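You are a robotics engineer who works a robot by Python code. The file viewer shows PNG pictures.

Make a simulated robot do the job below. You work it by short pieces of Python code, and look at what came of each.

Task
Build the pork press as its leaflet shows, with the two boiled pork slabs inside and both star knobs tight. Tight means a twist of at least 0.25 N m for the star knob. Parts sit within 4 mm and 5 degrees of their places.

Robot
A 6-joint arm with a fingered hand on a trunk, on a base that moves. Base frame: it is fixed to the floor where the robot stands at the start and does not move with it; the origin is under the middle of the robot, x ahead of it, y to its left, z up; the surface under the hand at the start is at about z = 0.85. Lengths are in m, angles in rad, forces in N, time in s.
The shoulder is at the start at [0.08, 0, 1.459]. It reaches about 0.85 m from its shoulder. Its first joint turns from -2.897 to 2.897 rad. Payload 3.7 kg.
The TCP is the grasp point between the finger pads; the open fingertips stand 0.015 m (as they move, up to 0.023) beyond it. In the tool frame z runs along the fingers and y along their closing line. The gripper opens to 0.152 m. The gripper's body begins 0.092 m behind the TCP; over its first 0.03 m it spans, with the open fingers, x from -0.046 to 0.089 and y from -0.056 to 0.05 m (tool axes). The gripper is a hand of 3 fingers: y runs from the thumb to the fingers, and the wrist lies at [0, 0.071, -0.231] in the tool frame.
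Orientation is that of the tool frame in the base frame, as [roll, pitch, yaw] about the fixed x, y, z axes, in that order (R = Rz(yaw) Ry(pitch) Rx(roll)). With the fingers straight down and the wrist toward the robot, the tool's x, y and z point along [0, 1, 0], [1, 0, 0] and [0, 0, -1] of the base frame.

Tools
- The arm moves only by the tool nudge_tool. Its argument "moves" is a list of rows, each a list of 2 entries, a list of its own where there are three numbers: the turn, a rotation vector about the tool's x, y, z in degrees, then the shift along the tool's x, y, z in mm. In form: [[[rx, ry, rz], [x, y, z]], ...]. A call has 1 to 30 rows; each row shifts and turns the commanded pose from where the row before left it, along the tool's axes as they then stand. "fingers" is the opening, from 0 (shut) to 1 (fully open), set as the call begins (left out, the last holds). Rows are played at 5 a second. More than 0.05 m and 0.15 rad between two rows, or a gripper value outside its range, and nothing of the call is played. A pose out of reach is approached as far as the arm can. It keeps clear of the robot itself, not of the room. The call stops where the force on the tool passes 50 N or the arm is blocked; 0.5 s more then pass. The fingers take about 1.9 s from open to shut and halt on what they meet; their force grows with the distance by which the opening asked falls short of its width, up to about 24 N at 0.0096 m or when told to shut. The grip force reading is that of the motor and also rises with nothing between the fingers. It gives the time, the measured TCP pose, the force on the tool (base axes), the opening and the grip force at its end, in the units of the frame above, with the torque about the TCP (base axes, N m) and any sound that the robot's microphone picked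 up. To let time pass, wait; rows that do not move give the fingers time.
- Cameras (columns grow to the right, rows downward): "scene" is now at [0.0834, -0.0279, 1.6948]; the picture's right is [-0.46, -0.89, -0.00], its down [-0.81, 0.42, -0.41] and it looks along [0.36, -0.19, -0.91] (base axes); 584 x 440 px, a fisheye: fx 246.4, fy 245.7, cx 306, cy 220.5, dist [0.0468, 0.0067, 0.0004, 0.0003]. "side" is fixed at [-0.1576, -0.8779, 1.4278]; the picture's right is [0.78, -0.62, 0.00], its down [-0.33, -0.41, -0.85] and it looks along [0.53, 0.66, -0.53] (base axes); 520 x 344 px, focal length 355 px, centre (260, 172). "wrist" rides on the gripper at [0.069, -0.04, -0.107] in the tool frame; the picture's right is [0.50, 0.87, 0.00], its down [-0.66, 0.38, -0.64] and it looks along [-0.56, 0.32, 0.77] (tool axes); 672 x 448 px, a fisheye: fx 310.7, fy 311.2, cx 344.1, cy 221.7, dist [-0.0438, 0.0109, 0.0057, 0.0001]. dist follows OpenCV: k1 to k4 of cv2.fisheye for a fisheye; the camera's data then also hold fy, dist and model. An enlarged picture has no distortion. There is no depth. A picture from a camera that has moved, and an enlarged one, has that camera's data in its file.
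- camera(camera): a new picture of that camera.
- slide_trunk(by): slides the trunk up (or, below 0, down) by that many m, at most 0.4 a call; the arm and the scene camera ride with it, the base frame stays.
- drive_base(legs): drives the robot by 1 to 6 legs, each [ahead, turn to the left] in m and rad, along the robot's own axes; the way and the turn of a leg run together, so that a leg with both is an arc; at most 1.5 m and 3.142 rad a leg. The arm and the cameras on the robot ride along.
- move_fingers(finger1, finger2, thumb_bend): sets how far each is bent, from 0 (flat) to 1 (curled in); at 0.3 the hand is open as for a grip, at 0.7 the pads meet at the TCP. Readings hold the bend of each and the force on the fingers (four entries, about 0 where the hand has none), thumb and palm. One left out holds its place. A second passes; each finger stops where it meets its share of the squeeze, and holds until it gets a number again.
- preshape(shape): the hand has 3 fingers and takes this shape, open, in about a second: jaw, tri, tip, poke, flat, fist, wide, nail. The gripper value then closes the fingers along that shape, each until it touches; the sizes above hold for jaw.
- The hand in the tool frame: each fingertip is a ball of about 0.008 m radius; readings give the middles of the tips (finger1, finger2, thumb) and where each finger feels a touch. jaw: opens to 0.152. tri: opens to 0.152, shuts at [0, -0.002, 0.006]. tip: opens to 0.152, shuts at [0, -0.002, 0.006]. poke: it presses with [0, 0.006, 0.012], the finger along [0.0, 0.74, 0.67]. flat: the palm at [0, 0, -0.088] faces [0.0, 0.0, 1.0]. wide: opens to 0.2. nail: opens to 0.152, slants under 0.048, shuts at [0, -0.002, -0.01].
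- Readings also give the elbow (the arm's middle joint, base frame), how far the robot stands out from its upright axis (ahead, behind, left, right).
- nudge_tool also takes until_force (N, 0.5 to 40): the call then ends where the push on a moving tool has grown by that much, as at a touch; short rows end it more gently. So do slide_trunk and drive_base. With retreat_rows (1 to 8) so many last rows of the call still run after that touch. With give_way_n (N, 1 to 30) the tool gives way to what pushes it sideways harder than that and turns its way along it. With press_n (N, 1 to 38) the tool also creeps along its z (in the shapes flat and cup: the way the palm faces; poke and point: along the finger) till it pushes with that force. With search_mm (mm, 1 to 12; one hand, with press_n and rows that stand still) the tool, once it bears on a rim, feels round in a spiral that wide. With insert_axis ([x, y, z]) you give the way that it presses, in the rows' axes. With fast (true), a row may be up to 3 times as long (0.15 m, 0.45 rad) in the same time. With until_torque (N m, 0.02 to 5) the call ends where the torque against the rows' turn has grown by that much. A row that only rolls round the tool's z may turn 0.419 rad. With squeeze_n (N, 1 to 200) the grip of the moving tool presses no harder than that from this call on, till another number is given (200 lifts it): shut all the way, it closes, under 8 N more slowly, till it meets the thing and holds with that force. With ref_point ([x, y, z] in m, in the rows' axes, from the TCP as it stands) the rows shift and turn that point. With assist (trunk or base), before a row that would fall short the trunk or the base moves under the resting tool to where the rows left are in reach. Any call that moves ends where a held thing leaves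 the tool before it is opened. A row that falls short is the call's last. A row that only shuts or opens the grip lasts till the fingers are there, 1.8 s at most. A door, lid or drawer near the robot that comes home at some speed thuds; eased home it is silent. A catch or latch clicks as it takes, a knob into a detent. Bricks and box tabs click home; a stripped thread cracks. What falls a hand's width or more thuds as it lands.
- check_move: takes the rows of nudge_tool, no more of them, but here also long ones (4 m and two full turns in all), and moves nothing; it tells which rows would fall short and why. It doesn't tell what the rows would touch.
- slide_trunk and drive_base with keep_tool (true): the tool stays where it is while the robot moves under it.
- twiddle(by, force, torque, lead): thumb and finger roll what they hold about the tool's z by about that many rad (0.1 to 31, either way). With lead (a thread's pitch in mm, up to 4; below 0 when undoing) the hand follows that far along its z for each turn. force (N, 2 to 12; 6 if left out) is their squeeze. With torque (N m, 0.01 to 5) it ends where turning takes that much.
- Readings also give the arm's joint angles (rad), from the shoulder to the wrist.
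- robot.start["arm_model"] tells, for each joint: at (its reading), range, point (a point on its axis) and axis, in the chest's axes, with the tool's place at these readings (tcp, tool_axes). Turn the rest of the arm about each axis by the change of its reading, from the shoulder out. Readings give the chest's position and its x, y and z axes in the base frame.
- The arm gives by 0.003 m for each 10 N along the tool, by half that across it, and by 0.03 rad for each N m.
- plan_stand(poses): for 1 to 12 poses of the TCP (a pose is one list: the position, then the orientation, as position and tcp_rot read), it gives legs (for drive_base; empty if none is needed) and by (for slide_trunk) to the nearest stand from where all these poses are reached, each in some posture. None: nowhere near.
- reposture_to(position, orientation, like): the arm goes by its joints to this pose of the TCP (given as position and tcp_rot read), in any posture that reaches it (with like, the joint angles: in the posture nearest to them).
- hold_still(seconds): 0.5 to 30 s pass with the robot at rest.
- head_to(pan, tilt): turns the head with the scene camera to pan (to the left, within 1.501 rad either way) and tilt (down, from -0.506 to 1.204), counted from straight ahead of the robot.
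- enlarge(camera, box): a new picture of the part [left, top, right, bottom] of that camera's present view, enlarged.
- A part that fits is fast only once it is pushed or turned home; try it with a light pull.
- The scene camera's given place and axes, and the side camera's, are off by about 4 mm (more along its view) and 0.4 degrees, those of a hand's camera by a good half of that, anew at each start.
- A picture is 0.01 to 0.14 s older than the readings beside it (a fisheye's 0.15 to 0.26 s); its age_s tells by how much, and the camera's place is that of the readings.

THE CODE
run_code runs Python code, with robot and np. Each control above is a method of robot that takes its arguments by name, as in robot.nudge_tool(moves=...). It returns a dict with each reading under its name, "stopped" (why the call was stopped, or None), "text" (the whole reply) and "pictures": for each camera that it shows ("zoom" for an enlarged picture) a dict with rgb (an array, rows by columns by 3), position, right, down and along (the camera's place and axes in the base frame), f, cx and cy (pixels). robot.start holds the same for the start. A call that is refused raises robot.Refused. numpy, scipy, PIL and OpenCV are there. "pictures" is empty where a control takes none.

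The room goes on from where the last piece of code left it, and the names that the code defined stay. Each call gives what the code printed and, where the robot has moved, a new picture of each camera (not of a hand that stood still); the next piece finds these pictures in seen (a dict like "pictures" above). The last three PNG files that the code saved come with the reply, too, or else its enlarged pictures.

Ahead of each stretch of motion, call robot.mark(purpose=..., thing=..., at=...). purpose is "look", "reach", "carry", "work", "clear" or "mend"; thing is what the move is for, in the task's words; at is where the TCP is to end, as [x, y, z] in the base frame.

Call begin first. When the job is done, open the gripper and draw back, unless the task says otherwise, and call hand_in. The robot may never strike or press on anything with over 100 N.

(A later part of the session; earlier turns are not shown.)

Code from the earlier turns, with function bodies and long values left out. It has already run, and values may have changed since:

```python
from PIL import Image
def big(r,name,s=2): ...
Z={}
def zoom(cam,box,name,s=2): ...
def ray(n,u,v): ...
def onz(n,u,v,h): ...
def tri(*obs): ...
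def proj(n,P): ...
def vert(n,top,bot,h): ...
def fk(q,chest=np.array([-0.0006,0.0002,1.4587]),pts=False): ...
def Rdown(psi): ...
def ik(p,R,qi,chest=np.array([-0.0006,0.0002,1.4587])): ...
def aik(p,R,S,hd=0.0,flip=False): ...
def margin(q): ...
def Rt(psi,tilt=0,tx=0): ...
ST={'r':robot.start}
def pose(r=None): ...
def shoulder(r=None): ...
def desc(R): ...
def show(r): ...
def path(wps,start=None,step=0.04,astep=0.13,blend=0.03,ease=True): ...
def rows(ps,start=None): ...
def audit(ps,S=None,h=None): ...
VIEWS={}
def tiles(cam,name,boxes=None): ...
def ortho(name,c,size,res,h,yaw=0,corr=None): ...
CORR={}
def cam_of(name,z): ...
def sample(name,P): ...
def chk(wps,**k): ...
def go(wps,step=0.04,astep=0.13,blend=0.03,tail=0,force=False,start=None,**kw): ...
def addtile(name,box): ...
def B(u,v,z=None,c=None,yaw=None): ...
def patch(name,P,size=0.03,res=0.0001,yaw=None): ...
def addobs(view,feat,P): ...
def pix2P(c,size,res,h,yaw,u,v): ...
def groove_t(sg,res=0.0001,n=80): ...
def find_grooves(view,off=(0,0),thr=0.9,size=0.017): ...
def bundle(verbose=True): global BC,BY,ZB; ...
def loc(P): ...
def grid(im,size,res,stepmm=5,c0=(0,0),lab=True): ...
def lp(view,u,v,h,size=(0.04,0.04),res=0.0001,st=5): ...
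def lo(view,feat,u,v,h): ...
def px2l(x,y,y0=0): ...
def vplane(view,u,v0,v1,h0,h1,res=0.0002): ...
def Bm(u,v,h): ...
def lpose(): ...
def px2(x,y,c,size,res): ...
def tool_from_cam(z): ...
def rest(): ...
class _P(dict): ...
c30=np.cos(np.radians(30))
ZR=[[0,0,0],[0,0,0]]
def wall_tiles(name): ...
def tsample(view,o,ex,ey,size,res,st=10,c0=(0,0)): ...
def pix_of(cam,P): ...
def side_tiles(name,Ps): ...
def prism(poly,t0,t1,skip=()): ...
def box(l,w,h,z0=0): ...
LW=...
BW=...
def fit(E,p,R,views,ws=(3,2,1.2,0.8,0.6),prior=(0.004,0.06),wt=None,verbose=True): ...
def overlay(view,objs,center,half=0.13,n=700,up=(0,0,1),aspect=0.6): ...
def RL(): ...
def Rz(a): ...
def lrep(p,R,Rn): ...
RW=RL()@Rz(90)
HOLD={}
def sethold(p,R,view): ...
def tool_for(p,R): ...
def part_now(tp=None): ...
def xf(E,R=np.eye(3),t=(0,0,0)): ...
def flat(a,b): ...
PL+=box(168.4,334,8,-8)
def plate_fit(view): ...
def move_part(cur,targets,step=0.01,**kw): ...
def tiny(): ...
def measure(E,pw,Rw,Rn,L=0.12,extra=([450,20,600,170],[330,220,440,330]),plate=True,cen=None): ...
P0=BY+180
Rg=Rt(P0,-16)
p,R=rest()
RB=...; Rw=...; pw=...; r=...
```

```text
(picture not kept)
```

```python
robot.mark(purpose='carry',thing='blue end wall',at=Bm(0,96,60).tolist())
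wp=[tool_for(pw+[0,0,0.045],Rw),tool_for(Bm(-50,280,100),RW@Rz(-15)),tool_for(Bm(-10,150,124),RW@Rz(-65)),tool_for(Bm(0,93,122),RB),tool_for(Bm(0,91.8,80),RB)]
r=go(wp,blend=0.02,start=ST['rest']); pw,Rw=part_now(); lrep(pw,Rw,RB)
PL2=PL
pw,Rw=measure(BW,pw,Rw,RB,L=0.075,extra=([450,20,600,170],[150,20,330,170]))
```

```text
t 61.7 stop None p [ 0.4049 -0.0856  0.993 ] psi 81.67 tilt [ -3.12 -17.44   0.48] F [0.1, 0.7, -0.2] T [-0.01, -0.02, -0.01] gap 0.0092 grip 13.9
   q [-0.229, -0.325, 0.0, 2.32, -0.73, -1.845, -1.424] chest [0.0898, -0.0367, 1.4759] ff [9.9, 13.4, 0.0, 0.1, 15.0, 0.0] tips [[0.0068, 0.0047, 0.0028], [-0.0058, 0.0034, 0.0049], [-0.0009, -0.0125, 0.006]]
   err mm [-2.1  4.6 -1.6] deg [-0.11  0.22  0.14] rows 16
   rest local [ -3.1 100.1 136.6] dpsi -0.95 tilt [ -3.17 -17.59   0.49]
   part local [-2.  95.1 79.5] rot about u,v,z [-0.09  0.05  0.18]
g 6 tiles 13.3s
gs 1 tiles 0.8s
   fit {'g': (82, 0.1)}
   part local [ 1.3 99.6 78.8] rot about u,v,z [ 4.59 -4.56 -2.38]
   in hand [13.2 -3.6 56.2] [   2.2 -166.9    1.8]
   fit {'g': (352, 0.14)}
   part local [ 0.1 -0.6  2. ] rot about u,v,z [ 0.19 -0.31 -0.1 ]
   fit {'g': (99, 0.05), 'gs': (86, 0.29)}
   part local [  1.1 101.5  78.5] rot about u,v,z [ 6.14 -2.94 -1.56]
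at 62 s; pictures: scene, wrist, side, o.png
```

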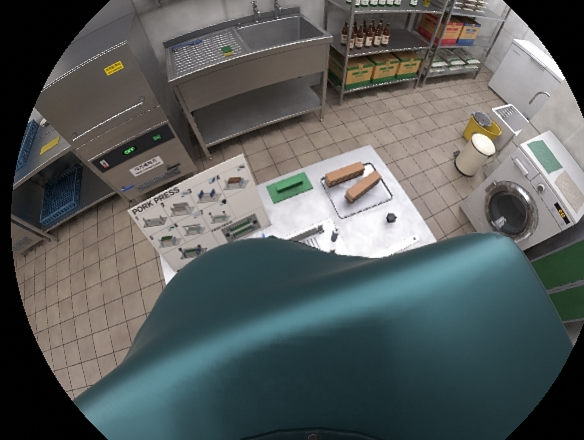

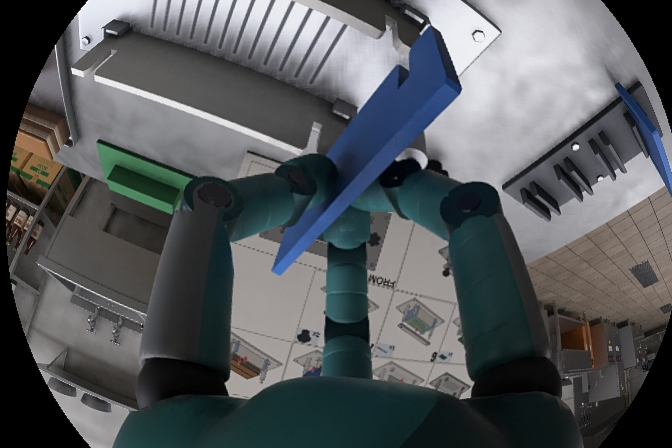

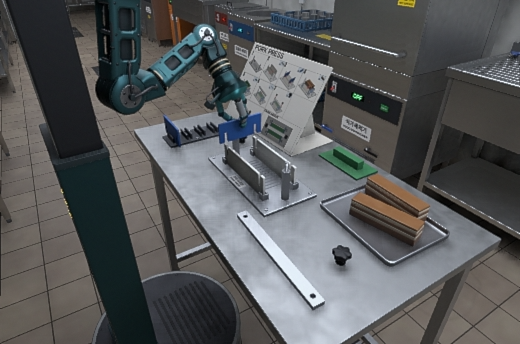

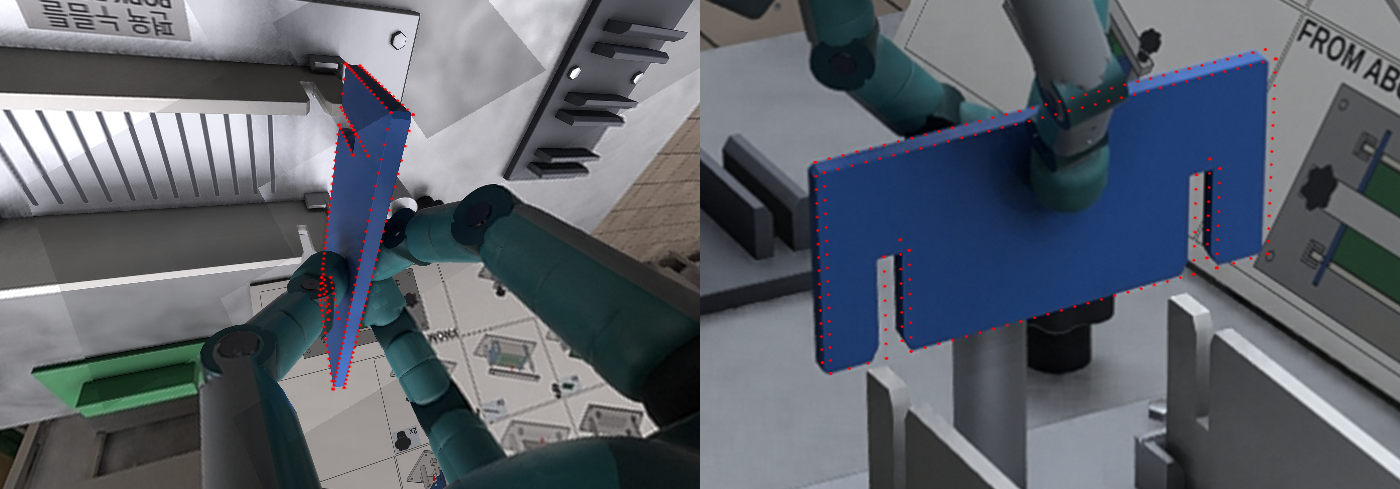

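```python
tiles('side','sw',[[x,y,x+86,y+57] for x,y in [(205,115),(235,135),(215,165),(260,165)]])
WF=fit(LW,Bm(49.5,0.4,0),RW,['sw','g'],prior=(0.001,0.01),ws=(1.5,1,0.6),wt={'g':0.003}); lrep(*WF,RW)
WN=fit(LW,Bm(-49.2,0.6,0),RW,['sw','g'],prior=(0.001,0.01),ws=(1.5,1,0.6),wt={'g':0.003}); lrep(*WN,RW)
p_,R_=fit(PL,Bm(0,0,0),RL(),['sw'],prior=(0.001,0.005),ws=(1,0.6)); lrep(p_,R_,RL())
PL0=list(PL)
def addref(E,p,R): return xf(E,RL().T@R,loc(p))
PL=PL0+addref(LW,*WF)+addref(LW,*WN)
plate_fit('g')
for vs in (['g'],['gs'],['g','gs']):
    a=(pw,Rw)
    for i in range(2): a=fit(BW,*a,vs,ws=(3,2,1.2,0.8,0.6),prior=(0.004,0.1),verbose=i==1)
    lrep(*a,RB)
ob=[(BW,*a),(LW,*WF),(LW,*WN)]
Image.fromarray(np.hstack([overlay('g',ob,Bm(0,70,80),0.1,800,up=(-1,0,0),aspect=1),overlay('gs',ob,a[0]+[0,0,0.01],0.09,800,aspect=1)])).save('o.png')
```

```text
sw 4 tiles 4.6s
   fit {'sw': (148, 0.05), 'g': (133, 0.25)}
   part local [49.9  0.4  0.3] rot about u,v,z [-0.02  0.04  0.  ]
   fit {'sw': (157, 0.05), 'g': (60, 0.29)}
   part local [-49.1   0.8   0.2] rot about u,v,z [-0.07 -0.06  0.  ]
   fit {'sw': (377, 0.15)}
   part local [-0.2 -0.1 -0.1] rot about u,v,z [0.03 0.03 0.05]
   fit {'g': (633, 0.11)}
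   part local [ 1.7 -0.7  1.3] rot about u,v,z [-0.11 -0.07 -0.08]
   fit {'g': (99, 0.05)}
   part local [ -0.5 101.4  78.8] rot about u,v,z [ 6.26 -3.19 -1.64]
   fit {'gs': (120, 0.05)}
   part local [ -0.3 102.5  78.2] rot about u,v,z [ 6.15 -3.36 -1.69]
   fit {'g': (99, 0.05), 'gs': (121, 0.21)}
   part local [ -0.6 101.4  78.9] rot about u,v,z [ 6.29 -3.18 -1.61]
at 62 s; pictures: o.png
```

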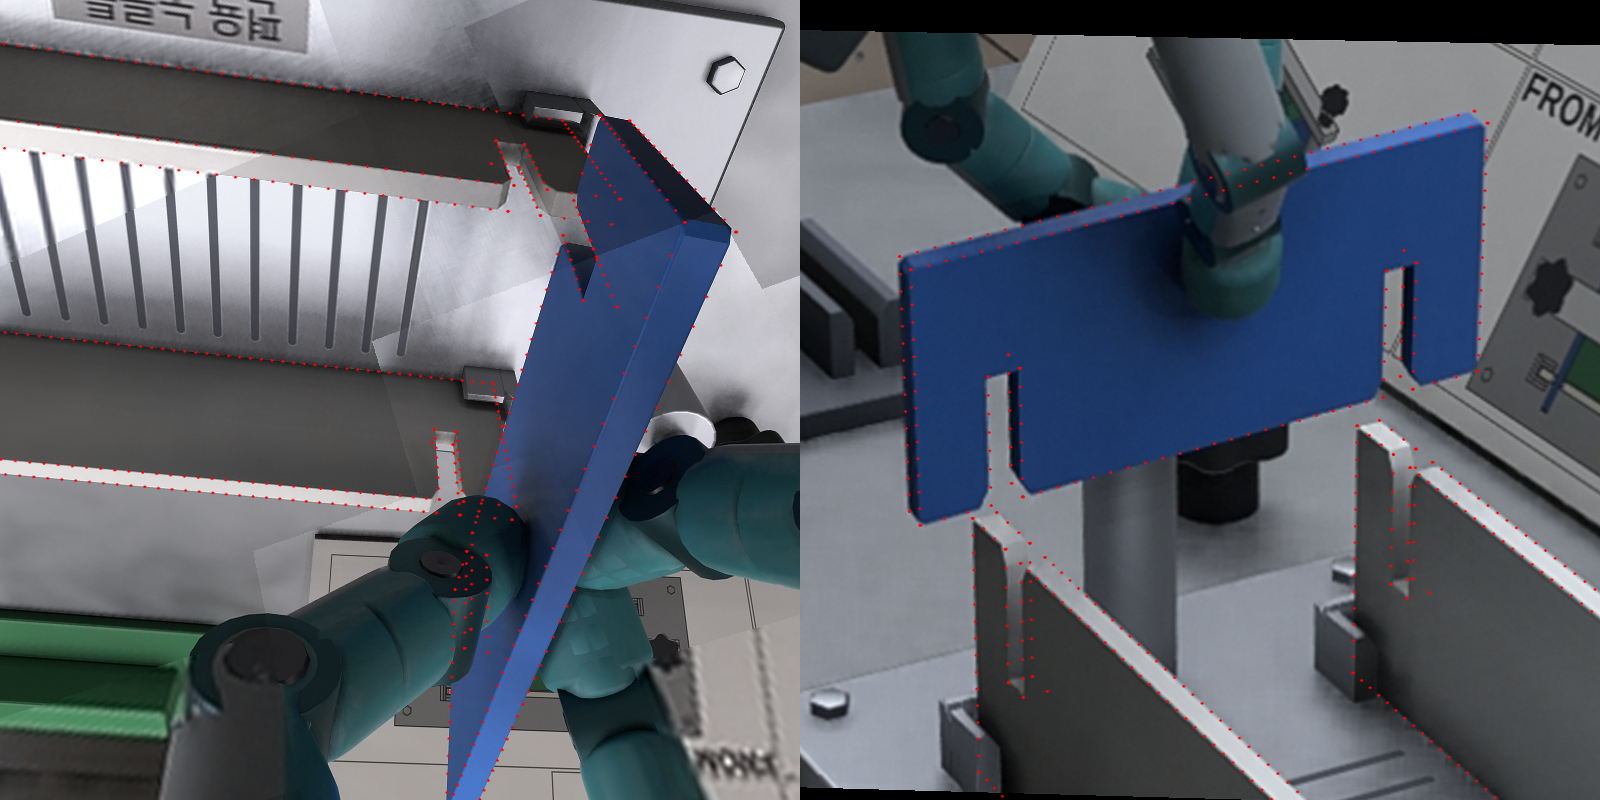

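```python
def measure(E,pw,Rw,Rn,L=0.12,extra=([450,20,600,170],[150,20,330,170]),plate=True,cen=None,H=0.066,half=0.12,corners=None):
    wall_tiles('g'); [addtile('g',list(b)) for b in extra]; CORR.pop('@g',None)
    side_tiles('gs',[pw+Rw@[x,0,z] for x in (-L,L) for z in (-0.03,H)])
    a=(pw,Rw)
    for i in range(2): a=fit(E,*a,['g'],ws=(5,3,2,1.2,0.8,0.6),prior=(0.004,0.1),verbose=i==1)
    sethold(*a,'g')
    if plate:
        c0,Rc0=cam_of('g',VIEWS['g']['tiles'][0]); plate_fit('g'); c1,Rc1=cam_of('g',VIEWS['g']['tiles'][0]); D=Rc1@Rc0.T; a=(c1+D@(a[0]-c0),D@a[1])
    lrep(*a,Rn)
    a=fit(E,*a,['g','gs'],ws=(2,1.2,0.8,0.6)); lrep(*a,Rn)
    ob=[(E,*a)]
    Image.fromarray(np.hstack([overlay('g',ob,a[0]+[0,0,0.03] if cen is None else cen,half*1.3,700,up=(-1,0,0),aspect=0.7),overlay('gs',ob,a[0]+[0,0,0.02],half*0.85,700,aspect=0.7)])).save('o.png')
    return a
pw,Rw=a; CORR.pop('@g'); a0=fit(BW,pw+[0.0017,-0.0007,0.0013],Rw,['g']); sethold(*a0,'g')
r=move_part((pw,Rw),[(Bm(0.4,92.4,72.5),RB)],step=0.008,astep=0.05,until_force=5)
pw,Rw=part_now(); lrep(pw,Rw,RB)
pw,Rw=measure(BW,pw,Rw,RB,L=0.075)
```

```text
fit {'g': (99, 0.05)}
   in hand [13.  -2.2 55.3] [   1.6 -165.6    4.1]
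t 63.0 stop None p [ 0.4115 -0.0918  0.9866] psi 83.06 tilt [  3.18 -14.63  -0.41] F [-0.8, 0.0, -0.7] T [0.02, 0.02, 0.0] gap 0.0083 grip 14.0
   q [-0.295, -0.269, 0.0, 2.236, -0.841, -1.885, -1.463] chest [0.09, -0.0367, 1.4759] ff [9.5, 13.4, 0.0, 0.0, 14.7, 0.1] tips [[0.0068, 0.0047, 0.0028], [-0.0063, 0.0029, 0.0059], [-0.0003, -0.014, 0.0059]]
   err mm [ 2.2 -2.  -0.9] deg [-0.11 -0.19 -0.25] rows 4
   rest local [  2.7  95.5 128.9] dpsi 0.44 tilt [  3.16 -14.6   -0.4 ]
   part local [ 4.1 90.1 72.3] rot about u,v,z [-0.21 -0.25 -0.3 ]
g 6 tiles 12.1s
gs 1 tiles 0.8s
   fit {'g': (96, 0.05)}
   in hand [13.4 -2.3 55.3] [   1.7 -165.2    4. ]
   fit {'g': (605, 0.1)}
   part local [ 1.  -0.8 -0.5] rot about u,v,z [-0.05  0.07 -0.17]
   part local [ 2.3 90.8 72.8] rot about u,v,z [-0.22  0.08 -0.22]
   fit {'g': (96, 0.05), 'gs': (125, 0.1)}
   part local [ 2.4 90.8 72.6] rot about u,v,z [-0.25  0.06 -0.25]
at 63 s; pictures: scene, wrist, side, o.png
```

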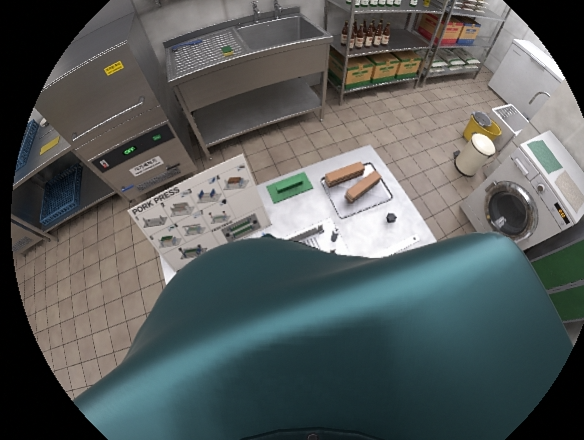

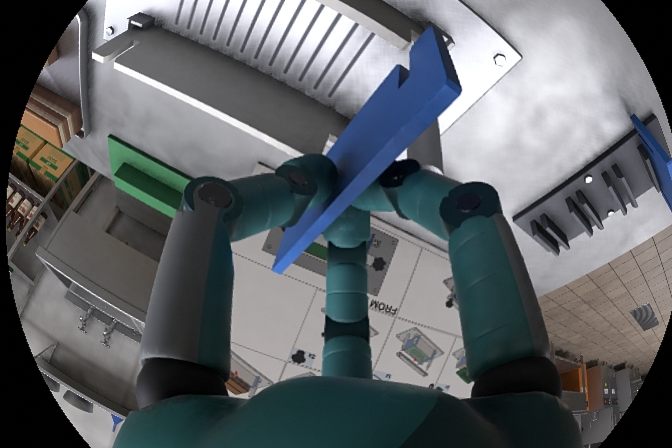

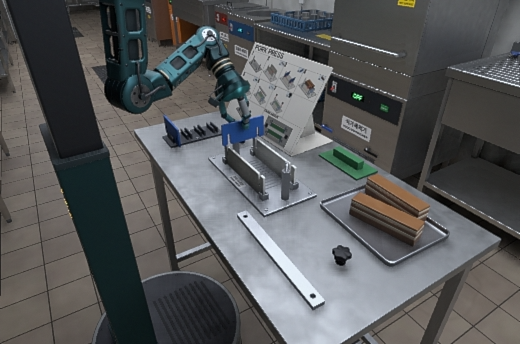

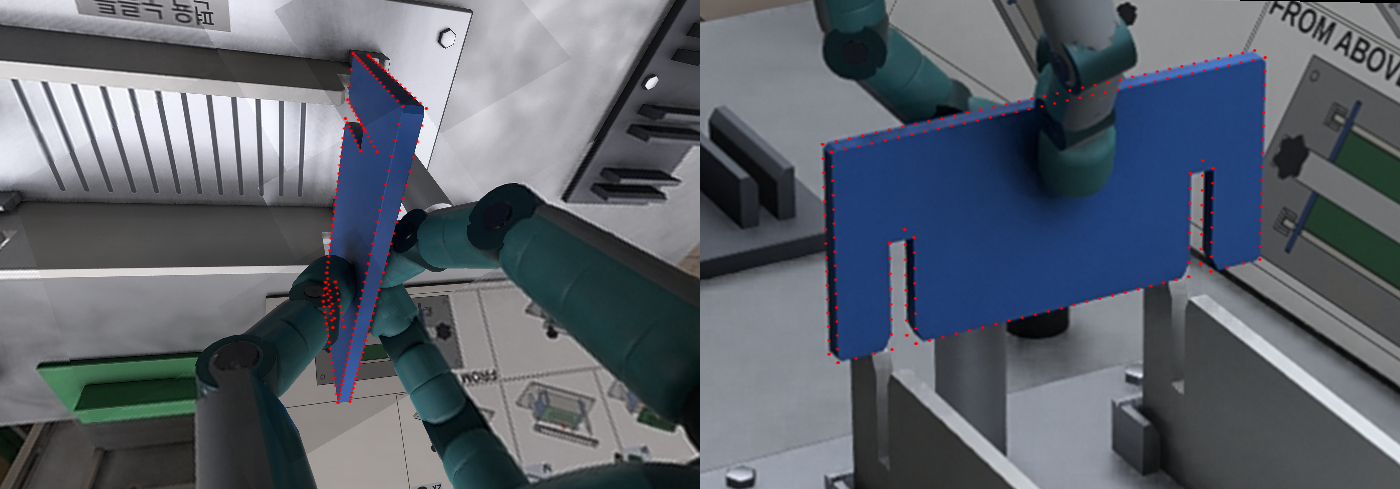

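```python
r=move_part((pw,Rw),[(Bm(0.9,92.0,68),RB),(Bm(0.9,92.0,-2),RB)],step=0.012,astep=0.05,until_force=5)
pw,Rw=part_now(); lrep(pw,Rw,RB)
side_tiles('gs',[pw+Rw@[x,0,z] for x in (-.075,.075) for z in (0,.066)])
pw,Rw=fit(BW,pw,Rw,['gs'],prior=(0.002,0.02)); lrep(pw,Rw,RB)
Image.fromarray(overlay('gs',[(BW,Bm(0.4,92.4,0),RB)],Bm(0,92,40),0.09,800,aspect=0.8)).save('o.png')
```

```text
t 66.8 stop stopped in row 8: the force on the tool changed by as much as was asked; the commanded pose now lies on the row's line, as far along as the tool got p [ 0.4089 -0.0908  0.9155] psi 83.06 tilt [  3.18 -14.63  -0.41] F [-1.5, 0.2, 0.0] T [-0.03, -0.01, 0.01] gap 0.0096 grip 13.7
   q [-0.298, -0.298, 0.0, 1.984, -0.794, -1.693, -1.25] chest [0.0894, -0.0364, 1.4758] ff [9.6, 15.0, 0.0, 0.0, 16.1, 0.1] tips [[0.0068, 0.0047, 0.0028], [-0.0056, 0.0026, 0.0044], [0.0, -0.0127, 0.0054]]
   err mm [-0.3  0.   3.7] deg [-0.26  0.05 -0.3 ] rows 8
   rest local [ 2.  95.6 57.2] dpsi 0.45 tilt [  3.26 -14.62  -0.42]
   part local [ 3.  90.1  0.5] rot about u,v,z [-0.37  0.12 -0.39]
gs 1 tiles 0.8s
   fit {'gs': (85, 0.09)}
   part local [ 1.1 91.1  0.4] rot about u,v,z [-0.14 -0.08 -0.37]
at 67 s; pictures: scene, wrist, side, o.png
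```

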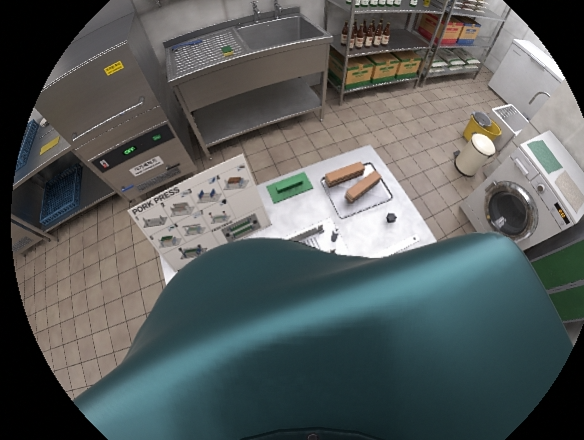

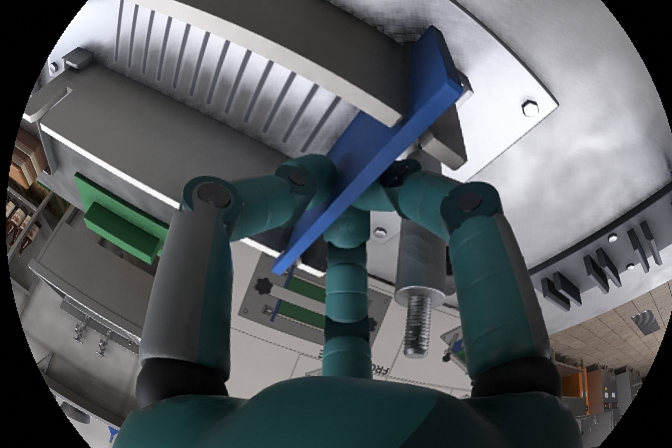

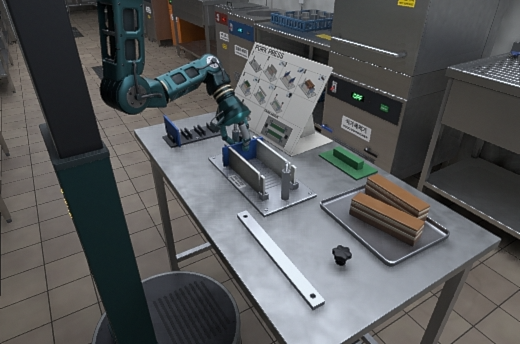

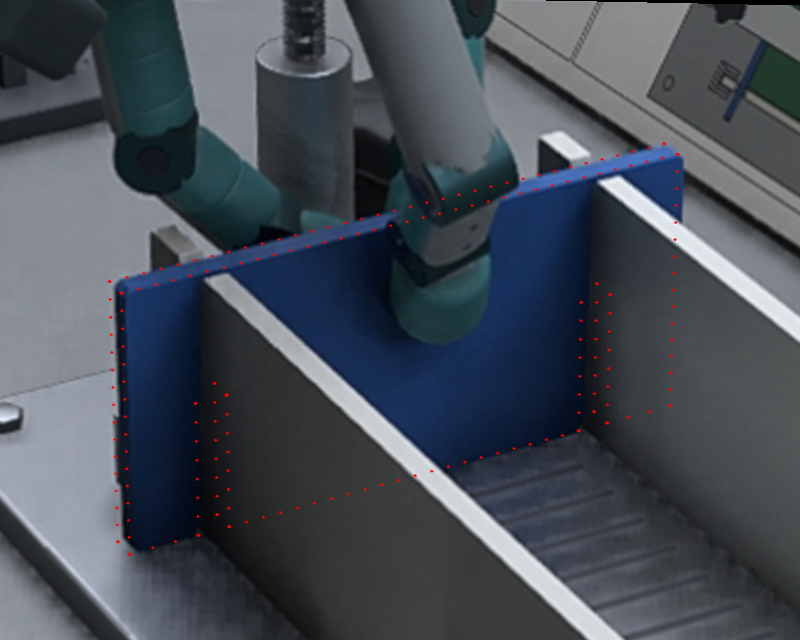

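```python
zoom('wrist',[380,270,460,370],'stud',1); VIEWS['stud']=dict(cam='wrist',tiles=[Z['stud']])
robot.mark(purpose='clear',thing='blue end wall',at=Bm(0,96,135).tolist())
r=show(robot.nudge_tool(moves=[ZR],fingers=0.13))
p,R=rest(); Rg=Rt(P0,-16)
wp=[(p+[0,0,0.075],R),(Bm(-10,170,142),Rt(P0-65,-16)),(Bm(-60,300,135),Rt(P0-15,-16)),(Bm(-135,342,118),Rg),(Bm(-139.5,340,94),Rg)]
print(chk(wp,start=(p,R),step=0.045,blend=0.02))
```

```text
stud (672, 672, 3) 1688.1 -129.9 -265.7
t 68.2 stop None p [ 0.4121 -0.0914  0.9159] psi 83.65 tilt [  3.12 -14.63  -0.4 ] F [-0.3, 0.5, -0.2] T [0.02, 0.01, -0.03] gap 0.0183 grip 0.0
   q [-0.298, -0.297, 0.0, 1.984, -0.794, -1.688, -1.255] chest [0.09, -0.0368, 1.4759] ff [0.1, 0.0, 0.0, 0.0, 0.0, 0.0] tips [[0.0134, 0.0077, 0.0057], [-0.0144, 0.009, 0.0059], [0.0002, -0.0171, 0.0063]]
   rest local [ 4.3 95.9 58.3] dpsi 0.96 tilt [  3.13 -14.69  -0.4 ]
every row is in reach
fingertips at the last pose, as now bent (base frame): [[0.29, 0.159, 0.942], [0.293, 0.187, 0.95], [0.318, 0.169, 0.945]]
at 68 s; pictures: scene, wrist, side, stud.png
```

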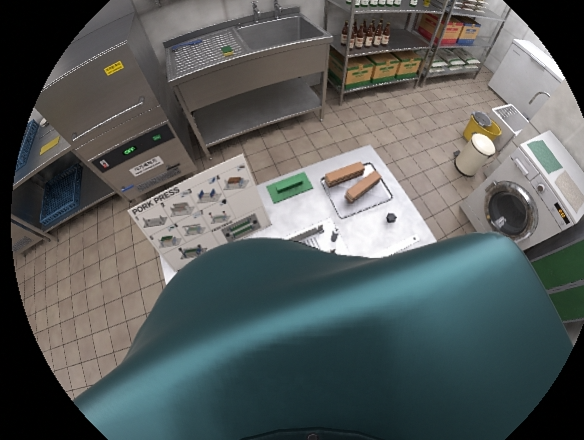

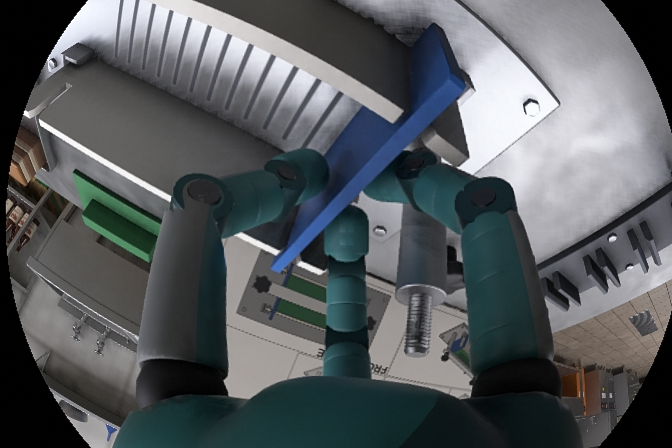

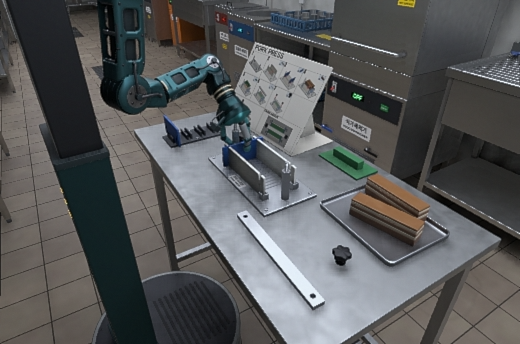

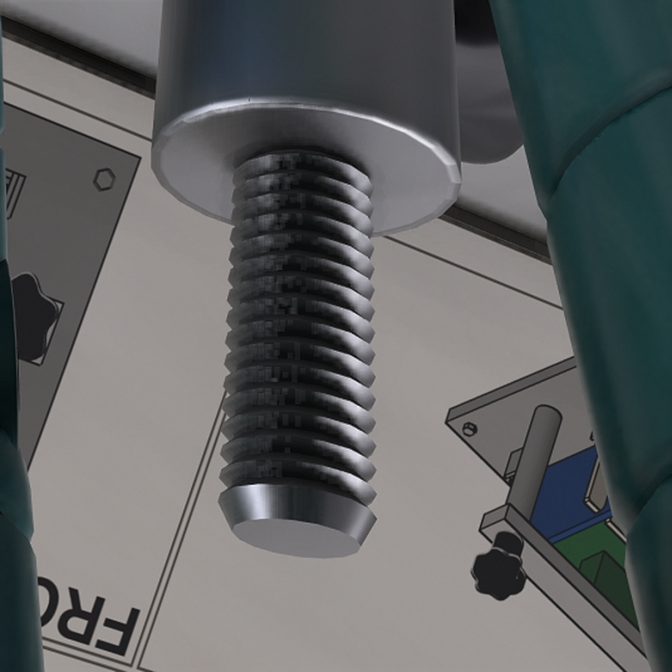

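```python
robot.mark(purpose='reach',thing='blue end wall',at=Bm(-140,340,61).tolist())
r=go(wp,start=(p,R),step=0.045,blend=0.02,fingers=0.22); rest()
wall_tiles('g'); CORR.pop('@g',None)
pw,Rw=fit(BW,Bm(-135,352,-1),RW,['g'],prior=(0.002,0.01)); lrep(pw,Rw,RW)
side_tiles('gs',[Bm(0,92,0)+RB@[x,0,z] for x in (-.075,.075) for z in (0,.066)])
BL=fit(BW,Bm(0.5,92,0),RB,['gs'],prior=(0.001,0.01),ws=(1.5,1,0.6)); lrep(*BL,RB)
Image.fromarray(np.hstack([overlay('g',[(BW,pw,Rw)],pw+[0,0,0.05],0.12,600,up=(-1,0,0)),overlay('gs',[(BW,*BL)],Bm(0,92,40),0.09,600)])).save('o.png')
```

```text
t 71.9 stop None p [0.3003 0.1703 0.9494] psi 172.21 tilt [ -0.25 -16.1    0.04] F [-0.2, 0.2, -0.1] T [-0.01, 0.02, -0.03] gap 0.0325 grip 0.0
   q [-1.34, -0.38, 0.0, 2.182, -0.642, -1.426, -1.676] chest [0.09, -0.0367, 1.4759] ff [0.0, 0.0, 0.1, 0.1, 0.1, 0.0] tips [[0.0218, 0.0127, 0.0065], [-0.0221, 0.013, 0.0069], [0.0001, -0.0245, 0.0055]]
   err mm [-0.5  1.5 -2.1] deg [ 0.13  0.24 -0.46] rows 16
   rest local [-141.1  340.9   91.9] dpsi -0.51 tilt [ -0.36 -16.03   0.05]
g 6 tiles 13.2s
   fit {'g': (110, 0.05)}
   part local [-136.1  351.2   -1.8] rot about u,v,z [-0.06  0.1  -0.21]
gs 1 tiles 0.8s
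   fit {'gs': (90, 0.06)}
   part local [ 1.2 91.5  0.1] rot about u,v,z [ 0.04 -0.02 -0.2 ]
at 72 s; pictures: scene, wrist, side, o.png
```

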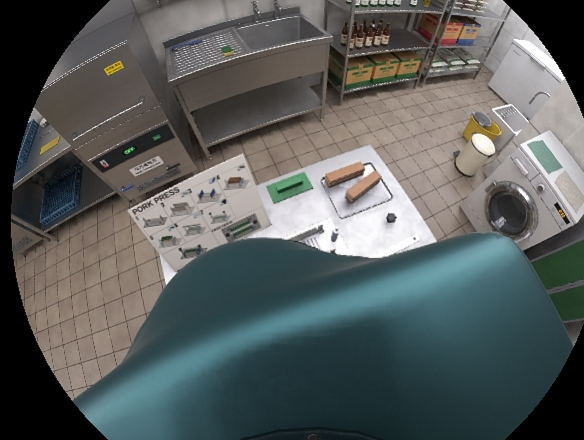

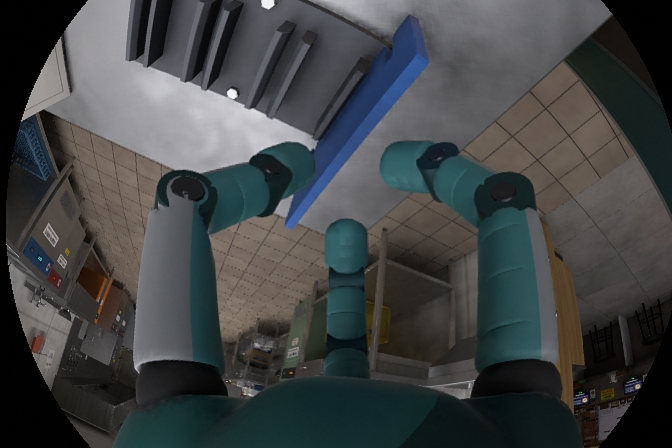

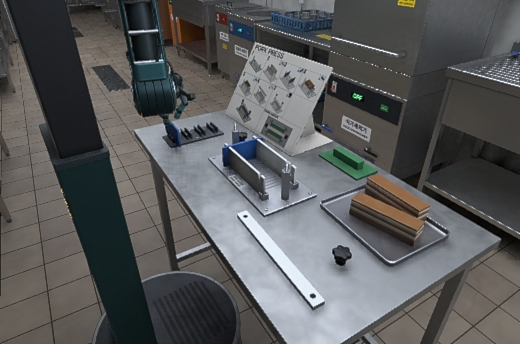

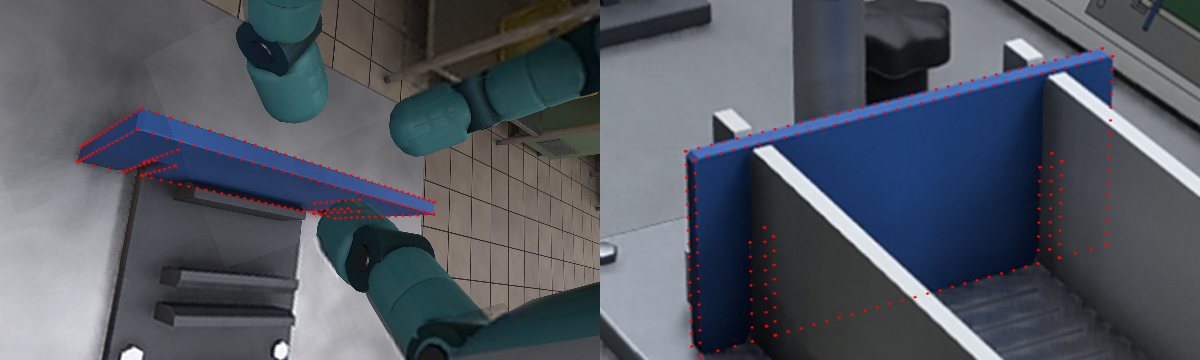

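```python
def hand_pts(rf,rt):
    P=[]
    for d,r in ((np.array([c30,.5,0]),rf),(np.array([-c30,.5,0]),rf),(np.array([0,-1.,0]),rt)):
        k=[8,12.6,26.5,45,84]; I=lambda y:np.interp(r,k,y)
        J=[(r,-5.5),(I([25,28,40,54,80]),I([11.5,13,14,16,19.7])),(I([43,47.7,57,63,70]),I([40.5,41,43,46,50.5])),(40,92)]
        for a,b in zip(J[:-1],J[1:]):
            for s in np.linspace(0,1,12): P.append(d*(a[0]+(b[0]-a[0])*s)-np.array([0,0,a[1]+(b[1]-a[1])*s]))
    return np.array(P)
def dbox(P,c,hs): q=np.abs(P-c)-hs; return np.linalg.norm(np.maximum(q,0),axis=1)+np.minimum(q.max(1),0)
def dcyl(P,c,r,h): q=np.c_[np.hypot(P[:,0]-c[0],P[:,1]-c[1])-r,P[:,2]-h]; return np.linalg.norm(np.maximum(q,0),axis=1)+np.minimum(q.max(1),0)
def clear(tp,tR,rf,rt):
    P=hand_pts(rf,rt)@(RL().T@tR).T+loc(tp)
    d=dict(post=min(min(dcyl(P,(0,s*138),11,86).min(),dcyl(P,(0,s*138),5,112).min()) for s in (1,-1)),long=min(dbox(P,[s*49.3,0,33],np.array([3,112.5,33])).min() for s in (1,-1)),blue=min(dbox(P,[0,s*91.8,33],np.array([70.3,3,33])).min() for s in (1,-1)))
    return {k:round(v-9,1) for k,v in d.items()}
for tl in (-8,-15):
  for off in (-8,-11,-14,-17,-20):
    print(tl,off,[(h,clear(Bm(off,-91.8+4.5,h),Rt(P0-90,tl),8,12.6),clear(Bm(off,-91.8+4.5,h),Rt(P0-90,tl),15,16)) for h in (61,68)])
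```

```text
-8 -8 [(61, {'post': np.float64(-2.4), 'long': np.float64(5.3), 'blue': np.float64(-3.9)}, {'post': np.float64(-3.8), 'long': np.float64(2.1), 'blue': np.float64(-0.5)}), (68, {'post': np.float64(0.0), 'long': np.float64(9.5), 'blue': np.float64(-3.9)}, {'post': np.float64(-1.3), 'long': np.float64(6.6), 'blue': np.float64(-0.5)})]
-8 -11 [(61, {'post': np.float64(-0.3), 'long': np.float64(3.0), 'blue': np.float64(-3.9)}, {'post': np.float64(-1.6), 'long': np.float64(-0.1), 'blue': np.float64(-0.5)}), (68, {'post': np.float64(2.2), 'long': np.float64(7.1), 'blue': np.float64(-3.9)}, {'post': np.float64(0.6), 'long': np.float64(4.4), 'blue': np.float64(-0.5)})]
-8 -14 [(61, {'post': np.float64(2.0), 'long': np.float64(0.5), 'blue': np.float64(-3.9)}, {'post': np.float64(0.9), 'long': np.float64(-2.6), 'blue': np.float64(-0.5)}), (68, {'post': np.float64(4.2), 'long': np.float64(4.9), 'blue': np.float64(-3.9)}, {'post': np.float64(2.7), 'long': np.float64(2.3), 'blue': np.float64(-0.5)})]
-8 -17 [(61, {'post': np.float64(4.4), 'long': np.float64(-1.9), 'blue': np.float64(-3.9)}, {'post': np.float64(3.5), 'long': np.float64(-4.8), 'blue': np.float64(-0.5)}), (68, {'post': np.float64(6.3), 'long': np.float64(2.9), 'blue': np.float64(-3.9)}, {'post': np.float64(4.9), 'long': np.float64(0.1), 'blue': np.float64(-0.5)})]
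-8 -20 [(61, {'post': np.float64(7.0), 'long': np.float64(-4.3), 'blue': np.float64(-3.9)}, {'post': np.float64(6.1), 'long': np.float64(-7.0), 'blue': np.float64(-0.5)}), (68, {'post': np.float64(8.7), 'long': np.float64(1.0), 'blue': np.float64(-3.9)}, {'post': np.float64(7.4), 'long': np.float64(-2.1), 'blue': np.float64(-0.5)})]
-15 -8 [(61, {'post': np.float64(-0.3), 'long': np.float64(1.9), 'blue': np.float64(-3.9)}, {'post': np.float64(-1.5), 'long': np.float64(-1.5), 'blue': np.float64(-0.5)}), (68, {'post': np.float64(1.8), 'long': np.float64(6.7), 'blue': np.float64(-3.9)}, {'post': np.float64(0.1), 'long': np.float64(3.6), 'blue': np.float64(-0.5)})]
-15 -11 [(61, {'post': np.float64(2.1), 'long': np.float64(-0.2), 'blue': np.float64(-3.9)}, {'post': np.float64(0.9), 'long': np.float64(-3.5), 'blue': np.float64(-0.5)}), (68, {'post': np.float64(3.8), 'long': np.float64(4.5), 'blue': np.float64(-3.9)}, {'post': np.float64(2.2), 'long': np.float64(1.4), 'blue': np.float64(-0.5)})]
-15 -14 [(61, {'post': np.float64(4.6), 'long': np.float64(-2.5), 'blue': np.float64(-3.9)}, {'post': np.float64(3.5), 'long': np.float64(-5.5), 'blue': np.float64(-0.5)}), (68, {'post': np.float64(6.0), 'long': np.float64(2.3), 'blue': np.float64(-3.9)}, {'post': np.float64(4.5), 'long': np.float64(-0.5), 'blue': np.float64(-0.5)})]
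-15 -17 [(61, {'post': np.float64(7.3), 'long': np.float64(-4.7), 'blue': np.float64(-3.9)}, {'post': np.float64(6.2), 'long': np.float64(-7.8), 'blue': np.float64(-0.5)}), (68, {'post': np.float64(8.3), 'long': np.float64(0.3), 'blue': np.float64(-3.9)}, {'post': np.float64(6.9), 'long': np.float64(-2.4), 'blue': np.float64(-0.5)})]
-15 -20 [(61, {'post': np.float64(10.0), 'long': np.float64(-6.5), 'blue': np.float64(-3.9)}, {'post': np.float64(9.0), 'long': np.float64(-9.3), 'blue': np.float64(-0.5)}), (68, {'post': np.float64(10.8), 'long': np.float64(-1.4), 'blue': np.float64(-3.9)}, {'post': np.float64(9.4), 'long': np.float64(-4.3), 'blue': np.float64(-0.5)})]
at 72 s; pictures: none, as the robot has not moved
```

```python
r=go([(Bm(-140.4,338.4,60),Rt(P0-0.3,-16,-0.2))],step=0.02,start=ST['rest'],until_force=8)
assert r['stopped'] is None
r=show(robot.nudge_tool(moves=[ZR],fingers=0.0,squeeze_n=16)); print(r.get('touch')); rest()
wall_tiles('g'); pw,Rw=fit(BW,pw,Rw,['g'],prior=(0.002,0.02)); lrep(pw,Rw,RW); 
tp,tR=ST['rest']; HOLD['p']=tR.T@(Bm(-136.1,351.2,-1.8)-tp)+[0,1e-3*1.5,0]; HOLD['R']=tR.T@RW; print(HOLD['p'])
tiny()
wp=[(tp+[0,0,0.05],tR),tool_for(Bm(-60,300,95),RW@Rz(-8)),tool_for(Bm(0,170,126),RW@Rz(-40)),tool_for(Bm(5,70,126),RW@Rz(-68)),tool_for(Bm(0,-75,100),RB),tool_for(Bm(0,-89,82),RB)]
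ps=path(wp,blend=0.02,start=ST['rest']); print(robot.check_move(moves=rows(ps,ST['rest']))['text'].split('\n')[0]); audit(ps)
```

```text
t 73.6 stop None p [0.3002 0.1674 0.918 ] psi 172.60 tilt [ -0.2  -15.87   0.03] F [0.4, -0.6, -0.1] T [0.0, 0.01, -0.02] gap 0.0325 grip 0.1
   q [-1.326, -0.394, 0.0, 2.075, -0.649, -1.316, -1.62] chest [0.09, -0.0366, 1.4759] ff [0.0, 0.0, 0.1, 0.0, 0.0, 0.0] tips [[0.0218, 0.0127, 0.0065], [-0.0221, 0.013, 0.0069], [0.0001, -0.0245, 0.0055]]
   err mm [0.5 0.1 0.5] deg [-0.13  0.02  0.17] rows 3
t 75.1 stop None p [0.3001 0.1673 0.9182] psi 172.71 tilt [ -0.2  -15.87   0.03] F [0.5, -0.6, -0.1] T [-0.04, -0.01, 0.0] gap 0.0041 grip 16.2
   q [-1.326, -0.394, 0.0, 2.077, -0.649, -1.318, -1.62] chest [0.09, -0.0367, 1.4759] ff [5.8, 6.7, 0.1, 0.0, 10.0, 0.1] tips [[0.0074, 0.0046, 0.0055], [-0.0078, 0.0034, 0.0061], [0.0006, -0.0139, 0.0063]]
[[0.0064, -0.0017, 0.0055], [-0.0057, -0.002, 0.0066], [-0.0002, -0.008, 0.0061]]
   rest local [-140.4  337.4   61.7] dpsi -0.05 tilt [ -0.36 -16.04   0.05]
g 6 tiles 11.9s
   fit {'g': (90, 0.1)}
   part local [-136.7  352.3   -1. ] rot about u,v,z [ 0.47  0.96 -1.11]
[ 0.0043 -0.0032  0.0648]
would fall short: row 7, 8, 9, 10, 11, 12, 13, 14 (row 7: the arm would meet the robot's body; short by 0.031 m and 0.122 rad; another posture of the arm reaches the last pose; with assist the robot looks for a place from which the rows are in reach)
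[0.3   0.166 0.939] 173 [-1.33 -0.4   2.15 -0.64 -1.38 -1.66] 0.41
[0.307 0.16  0.973] 172 [-1.28 -0.39  2.28 -0.61 -1.46 -1.77] 0.29
[0.333 0.137 0.992] 169 [-1.1  -0.4   2.36 -0.55 -1.46 -1.91] 0.21
[0.359 0.114 1.01 ] 165 [-0.9  -0.38  2.42 -0.48 -1.46 -2.06] 0.15
[0.374 0.085 1.021] 160 [-0.76 -0.39  2.46 -0.46 -1.49 -2.11] 0.10
[0.383 0.055 1.028] 152 [-0.64 -0.4   2.5  -0.46 -1.51 -2.11] 0.06
[0.392 0.024 1.035] 145 [-0.5  -0.4   2.53 -0.45 -1.53 -2.13] 0.04
[ 0.4   -0.006  1.043] 137 [-0.36 -0.38  2.55 -0.45 -1.56 -2.16] 0.02
[ 0.404 -0.034  1.047] 130 [-0.24 -0.37  2.56 -0.45 -1.59 -2.16] 0.00
[ 0.402 -0.059  1.047] 122 [-0.15 -0.37  2.56 -0.48 -1.6  -2.13] 0.00
[ 0.399 -0.084  1.047] 115 [-0.06 -0.37  2.56 -0.5  -1.62 -2.1 ] 0.00
[ 0.397 -0.109  1.047] 107 [ 0.04 -0.36  2.55 -0.52 -1.63 -2.08] 0.01
[ 0.392 -0.143  1.042] 101 [ 0.2  -0.34  2.53 -0.49 -1.6  -2.1 ] 0.04
[ 0.385 -0.181  1.035] 95 [ 0.38 -0.32  2.48 -0.45 -1.56 -2.15] 0.09
[ 0.379 -0.22   1.028] 88 [ 0.53 -0.27  2.41 -0.42 -1.52 -2.18] 0.15
[ 0.373 -0.256  1.016] 83 [ 0.66 -0.22  2.33 -0.41 -1.48 -2.19] 0.24
[ 0.371 -0.27   1.003] 83 [ 0.71 -0.21  2.27 -0.39 -1.42 -2.2 ] 0.30
at 75 s; pictures: scene, wrist, side, o.png
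```

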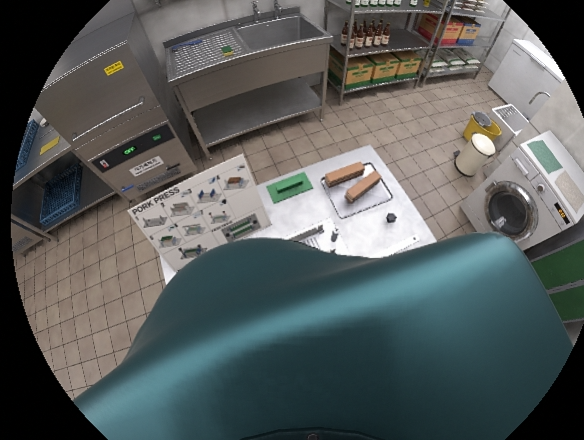

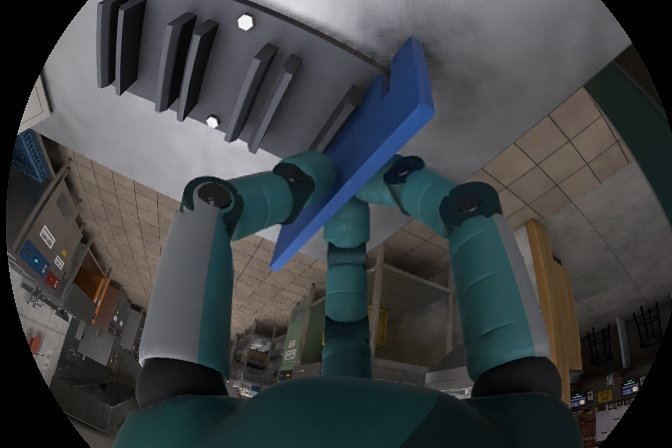

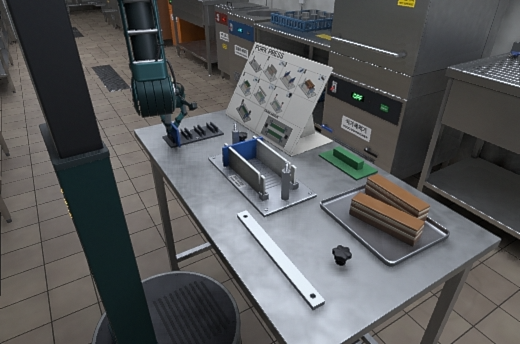

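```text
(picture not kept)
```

```python
sethold(pw,Rw,'g')
robot.mark(purpose='carry',thing='blue end wall',at=Bm(-13,-87,72).tolist())
wp=[(tp+[0,0,0.05],tR),tool_for(Bm(-50,300,95),RW@Rz(-12)),tool_for(Bm(30,180,125),RW@Rz(-50)),tool_for(Bm(40,70,122),RW@Rz(-72)),tool_for(Bm(5,-75,100),RB),tool_for(Bm(0,-89,81),RB)]
r=go(wp,blend=0.02,start=ST['rest']); pw,Rw=part_now(); lrep(pw,Rw,RB)
PL=PL0+addref(LW,*WF)+addref(LW,*WN)+addref(BW,*BL)
pw,Rw=measure(BW,pw,Rw,RB,L=0.075)
```

```text
in hand [ 3.  -4.1 64.4] [   1.6 -164.4    0.6]
t 79.2 stop None p [ 0.3707 -0.2674  1.0038] psi 83.77 tilt [  0.42 -15.81  -0.06] F [-0.9, 0.4, -0.8] T [0.0, -0.01, 0.02] gap 0.0053 grip 16.6
   q [0.696, -0.229, 0.0, 2.279, -0.391, -1.407, -2.21] chest [0.0899, -0.0364, 1.4759] ff [15.1, 15.2, 0.1, 0.0, 17.9, 0.0] tips [[0.0056, 0.0026, 0.005], [-0.0055, 0.0029, 0.0043], [-0.0002, -0.0128, 0.0056]]
   err mm [0.  0.8 2.5] deg [ 0.14 -0.27  0.04] rows 18
   rest local [-15.8 -83.2 146.5] dpsi 1.19 tilt [  0.37 -15.94  -0.05]
   part local [ -0.9 -87.4  83.8] rot about u,v,z [ 0.22 -0.37  0.13]
g 6 tiles 12.6s
gs 2 tiles 1.3s
   fit {'g': (90, 0.04)}
   in hand [ 3.7 -2.1 62.8] [  -0.2 -163.9    4.1]
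   fit {'g': (630, 0.11)}
   part local [0.7 0.6 1.2] rot about u,v,z [-0.    0.21 -0.1 ]
   part local [ -3.  -85.9  84. ] rot about u,v,z [ 2.38 -0.02  1.85]
   fit {'g': (90, 0.05), 'gs': (119, 0.22)}
   part local [ -3.1 -86.   84.3] rot about u,v,z [2.42 0.1  1.86]
at 79 s; pictures: scene, wrist, side, o.png
```

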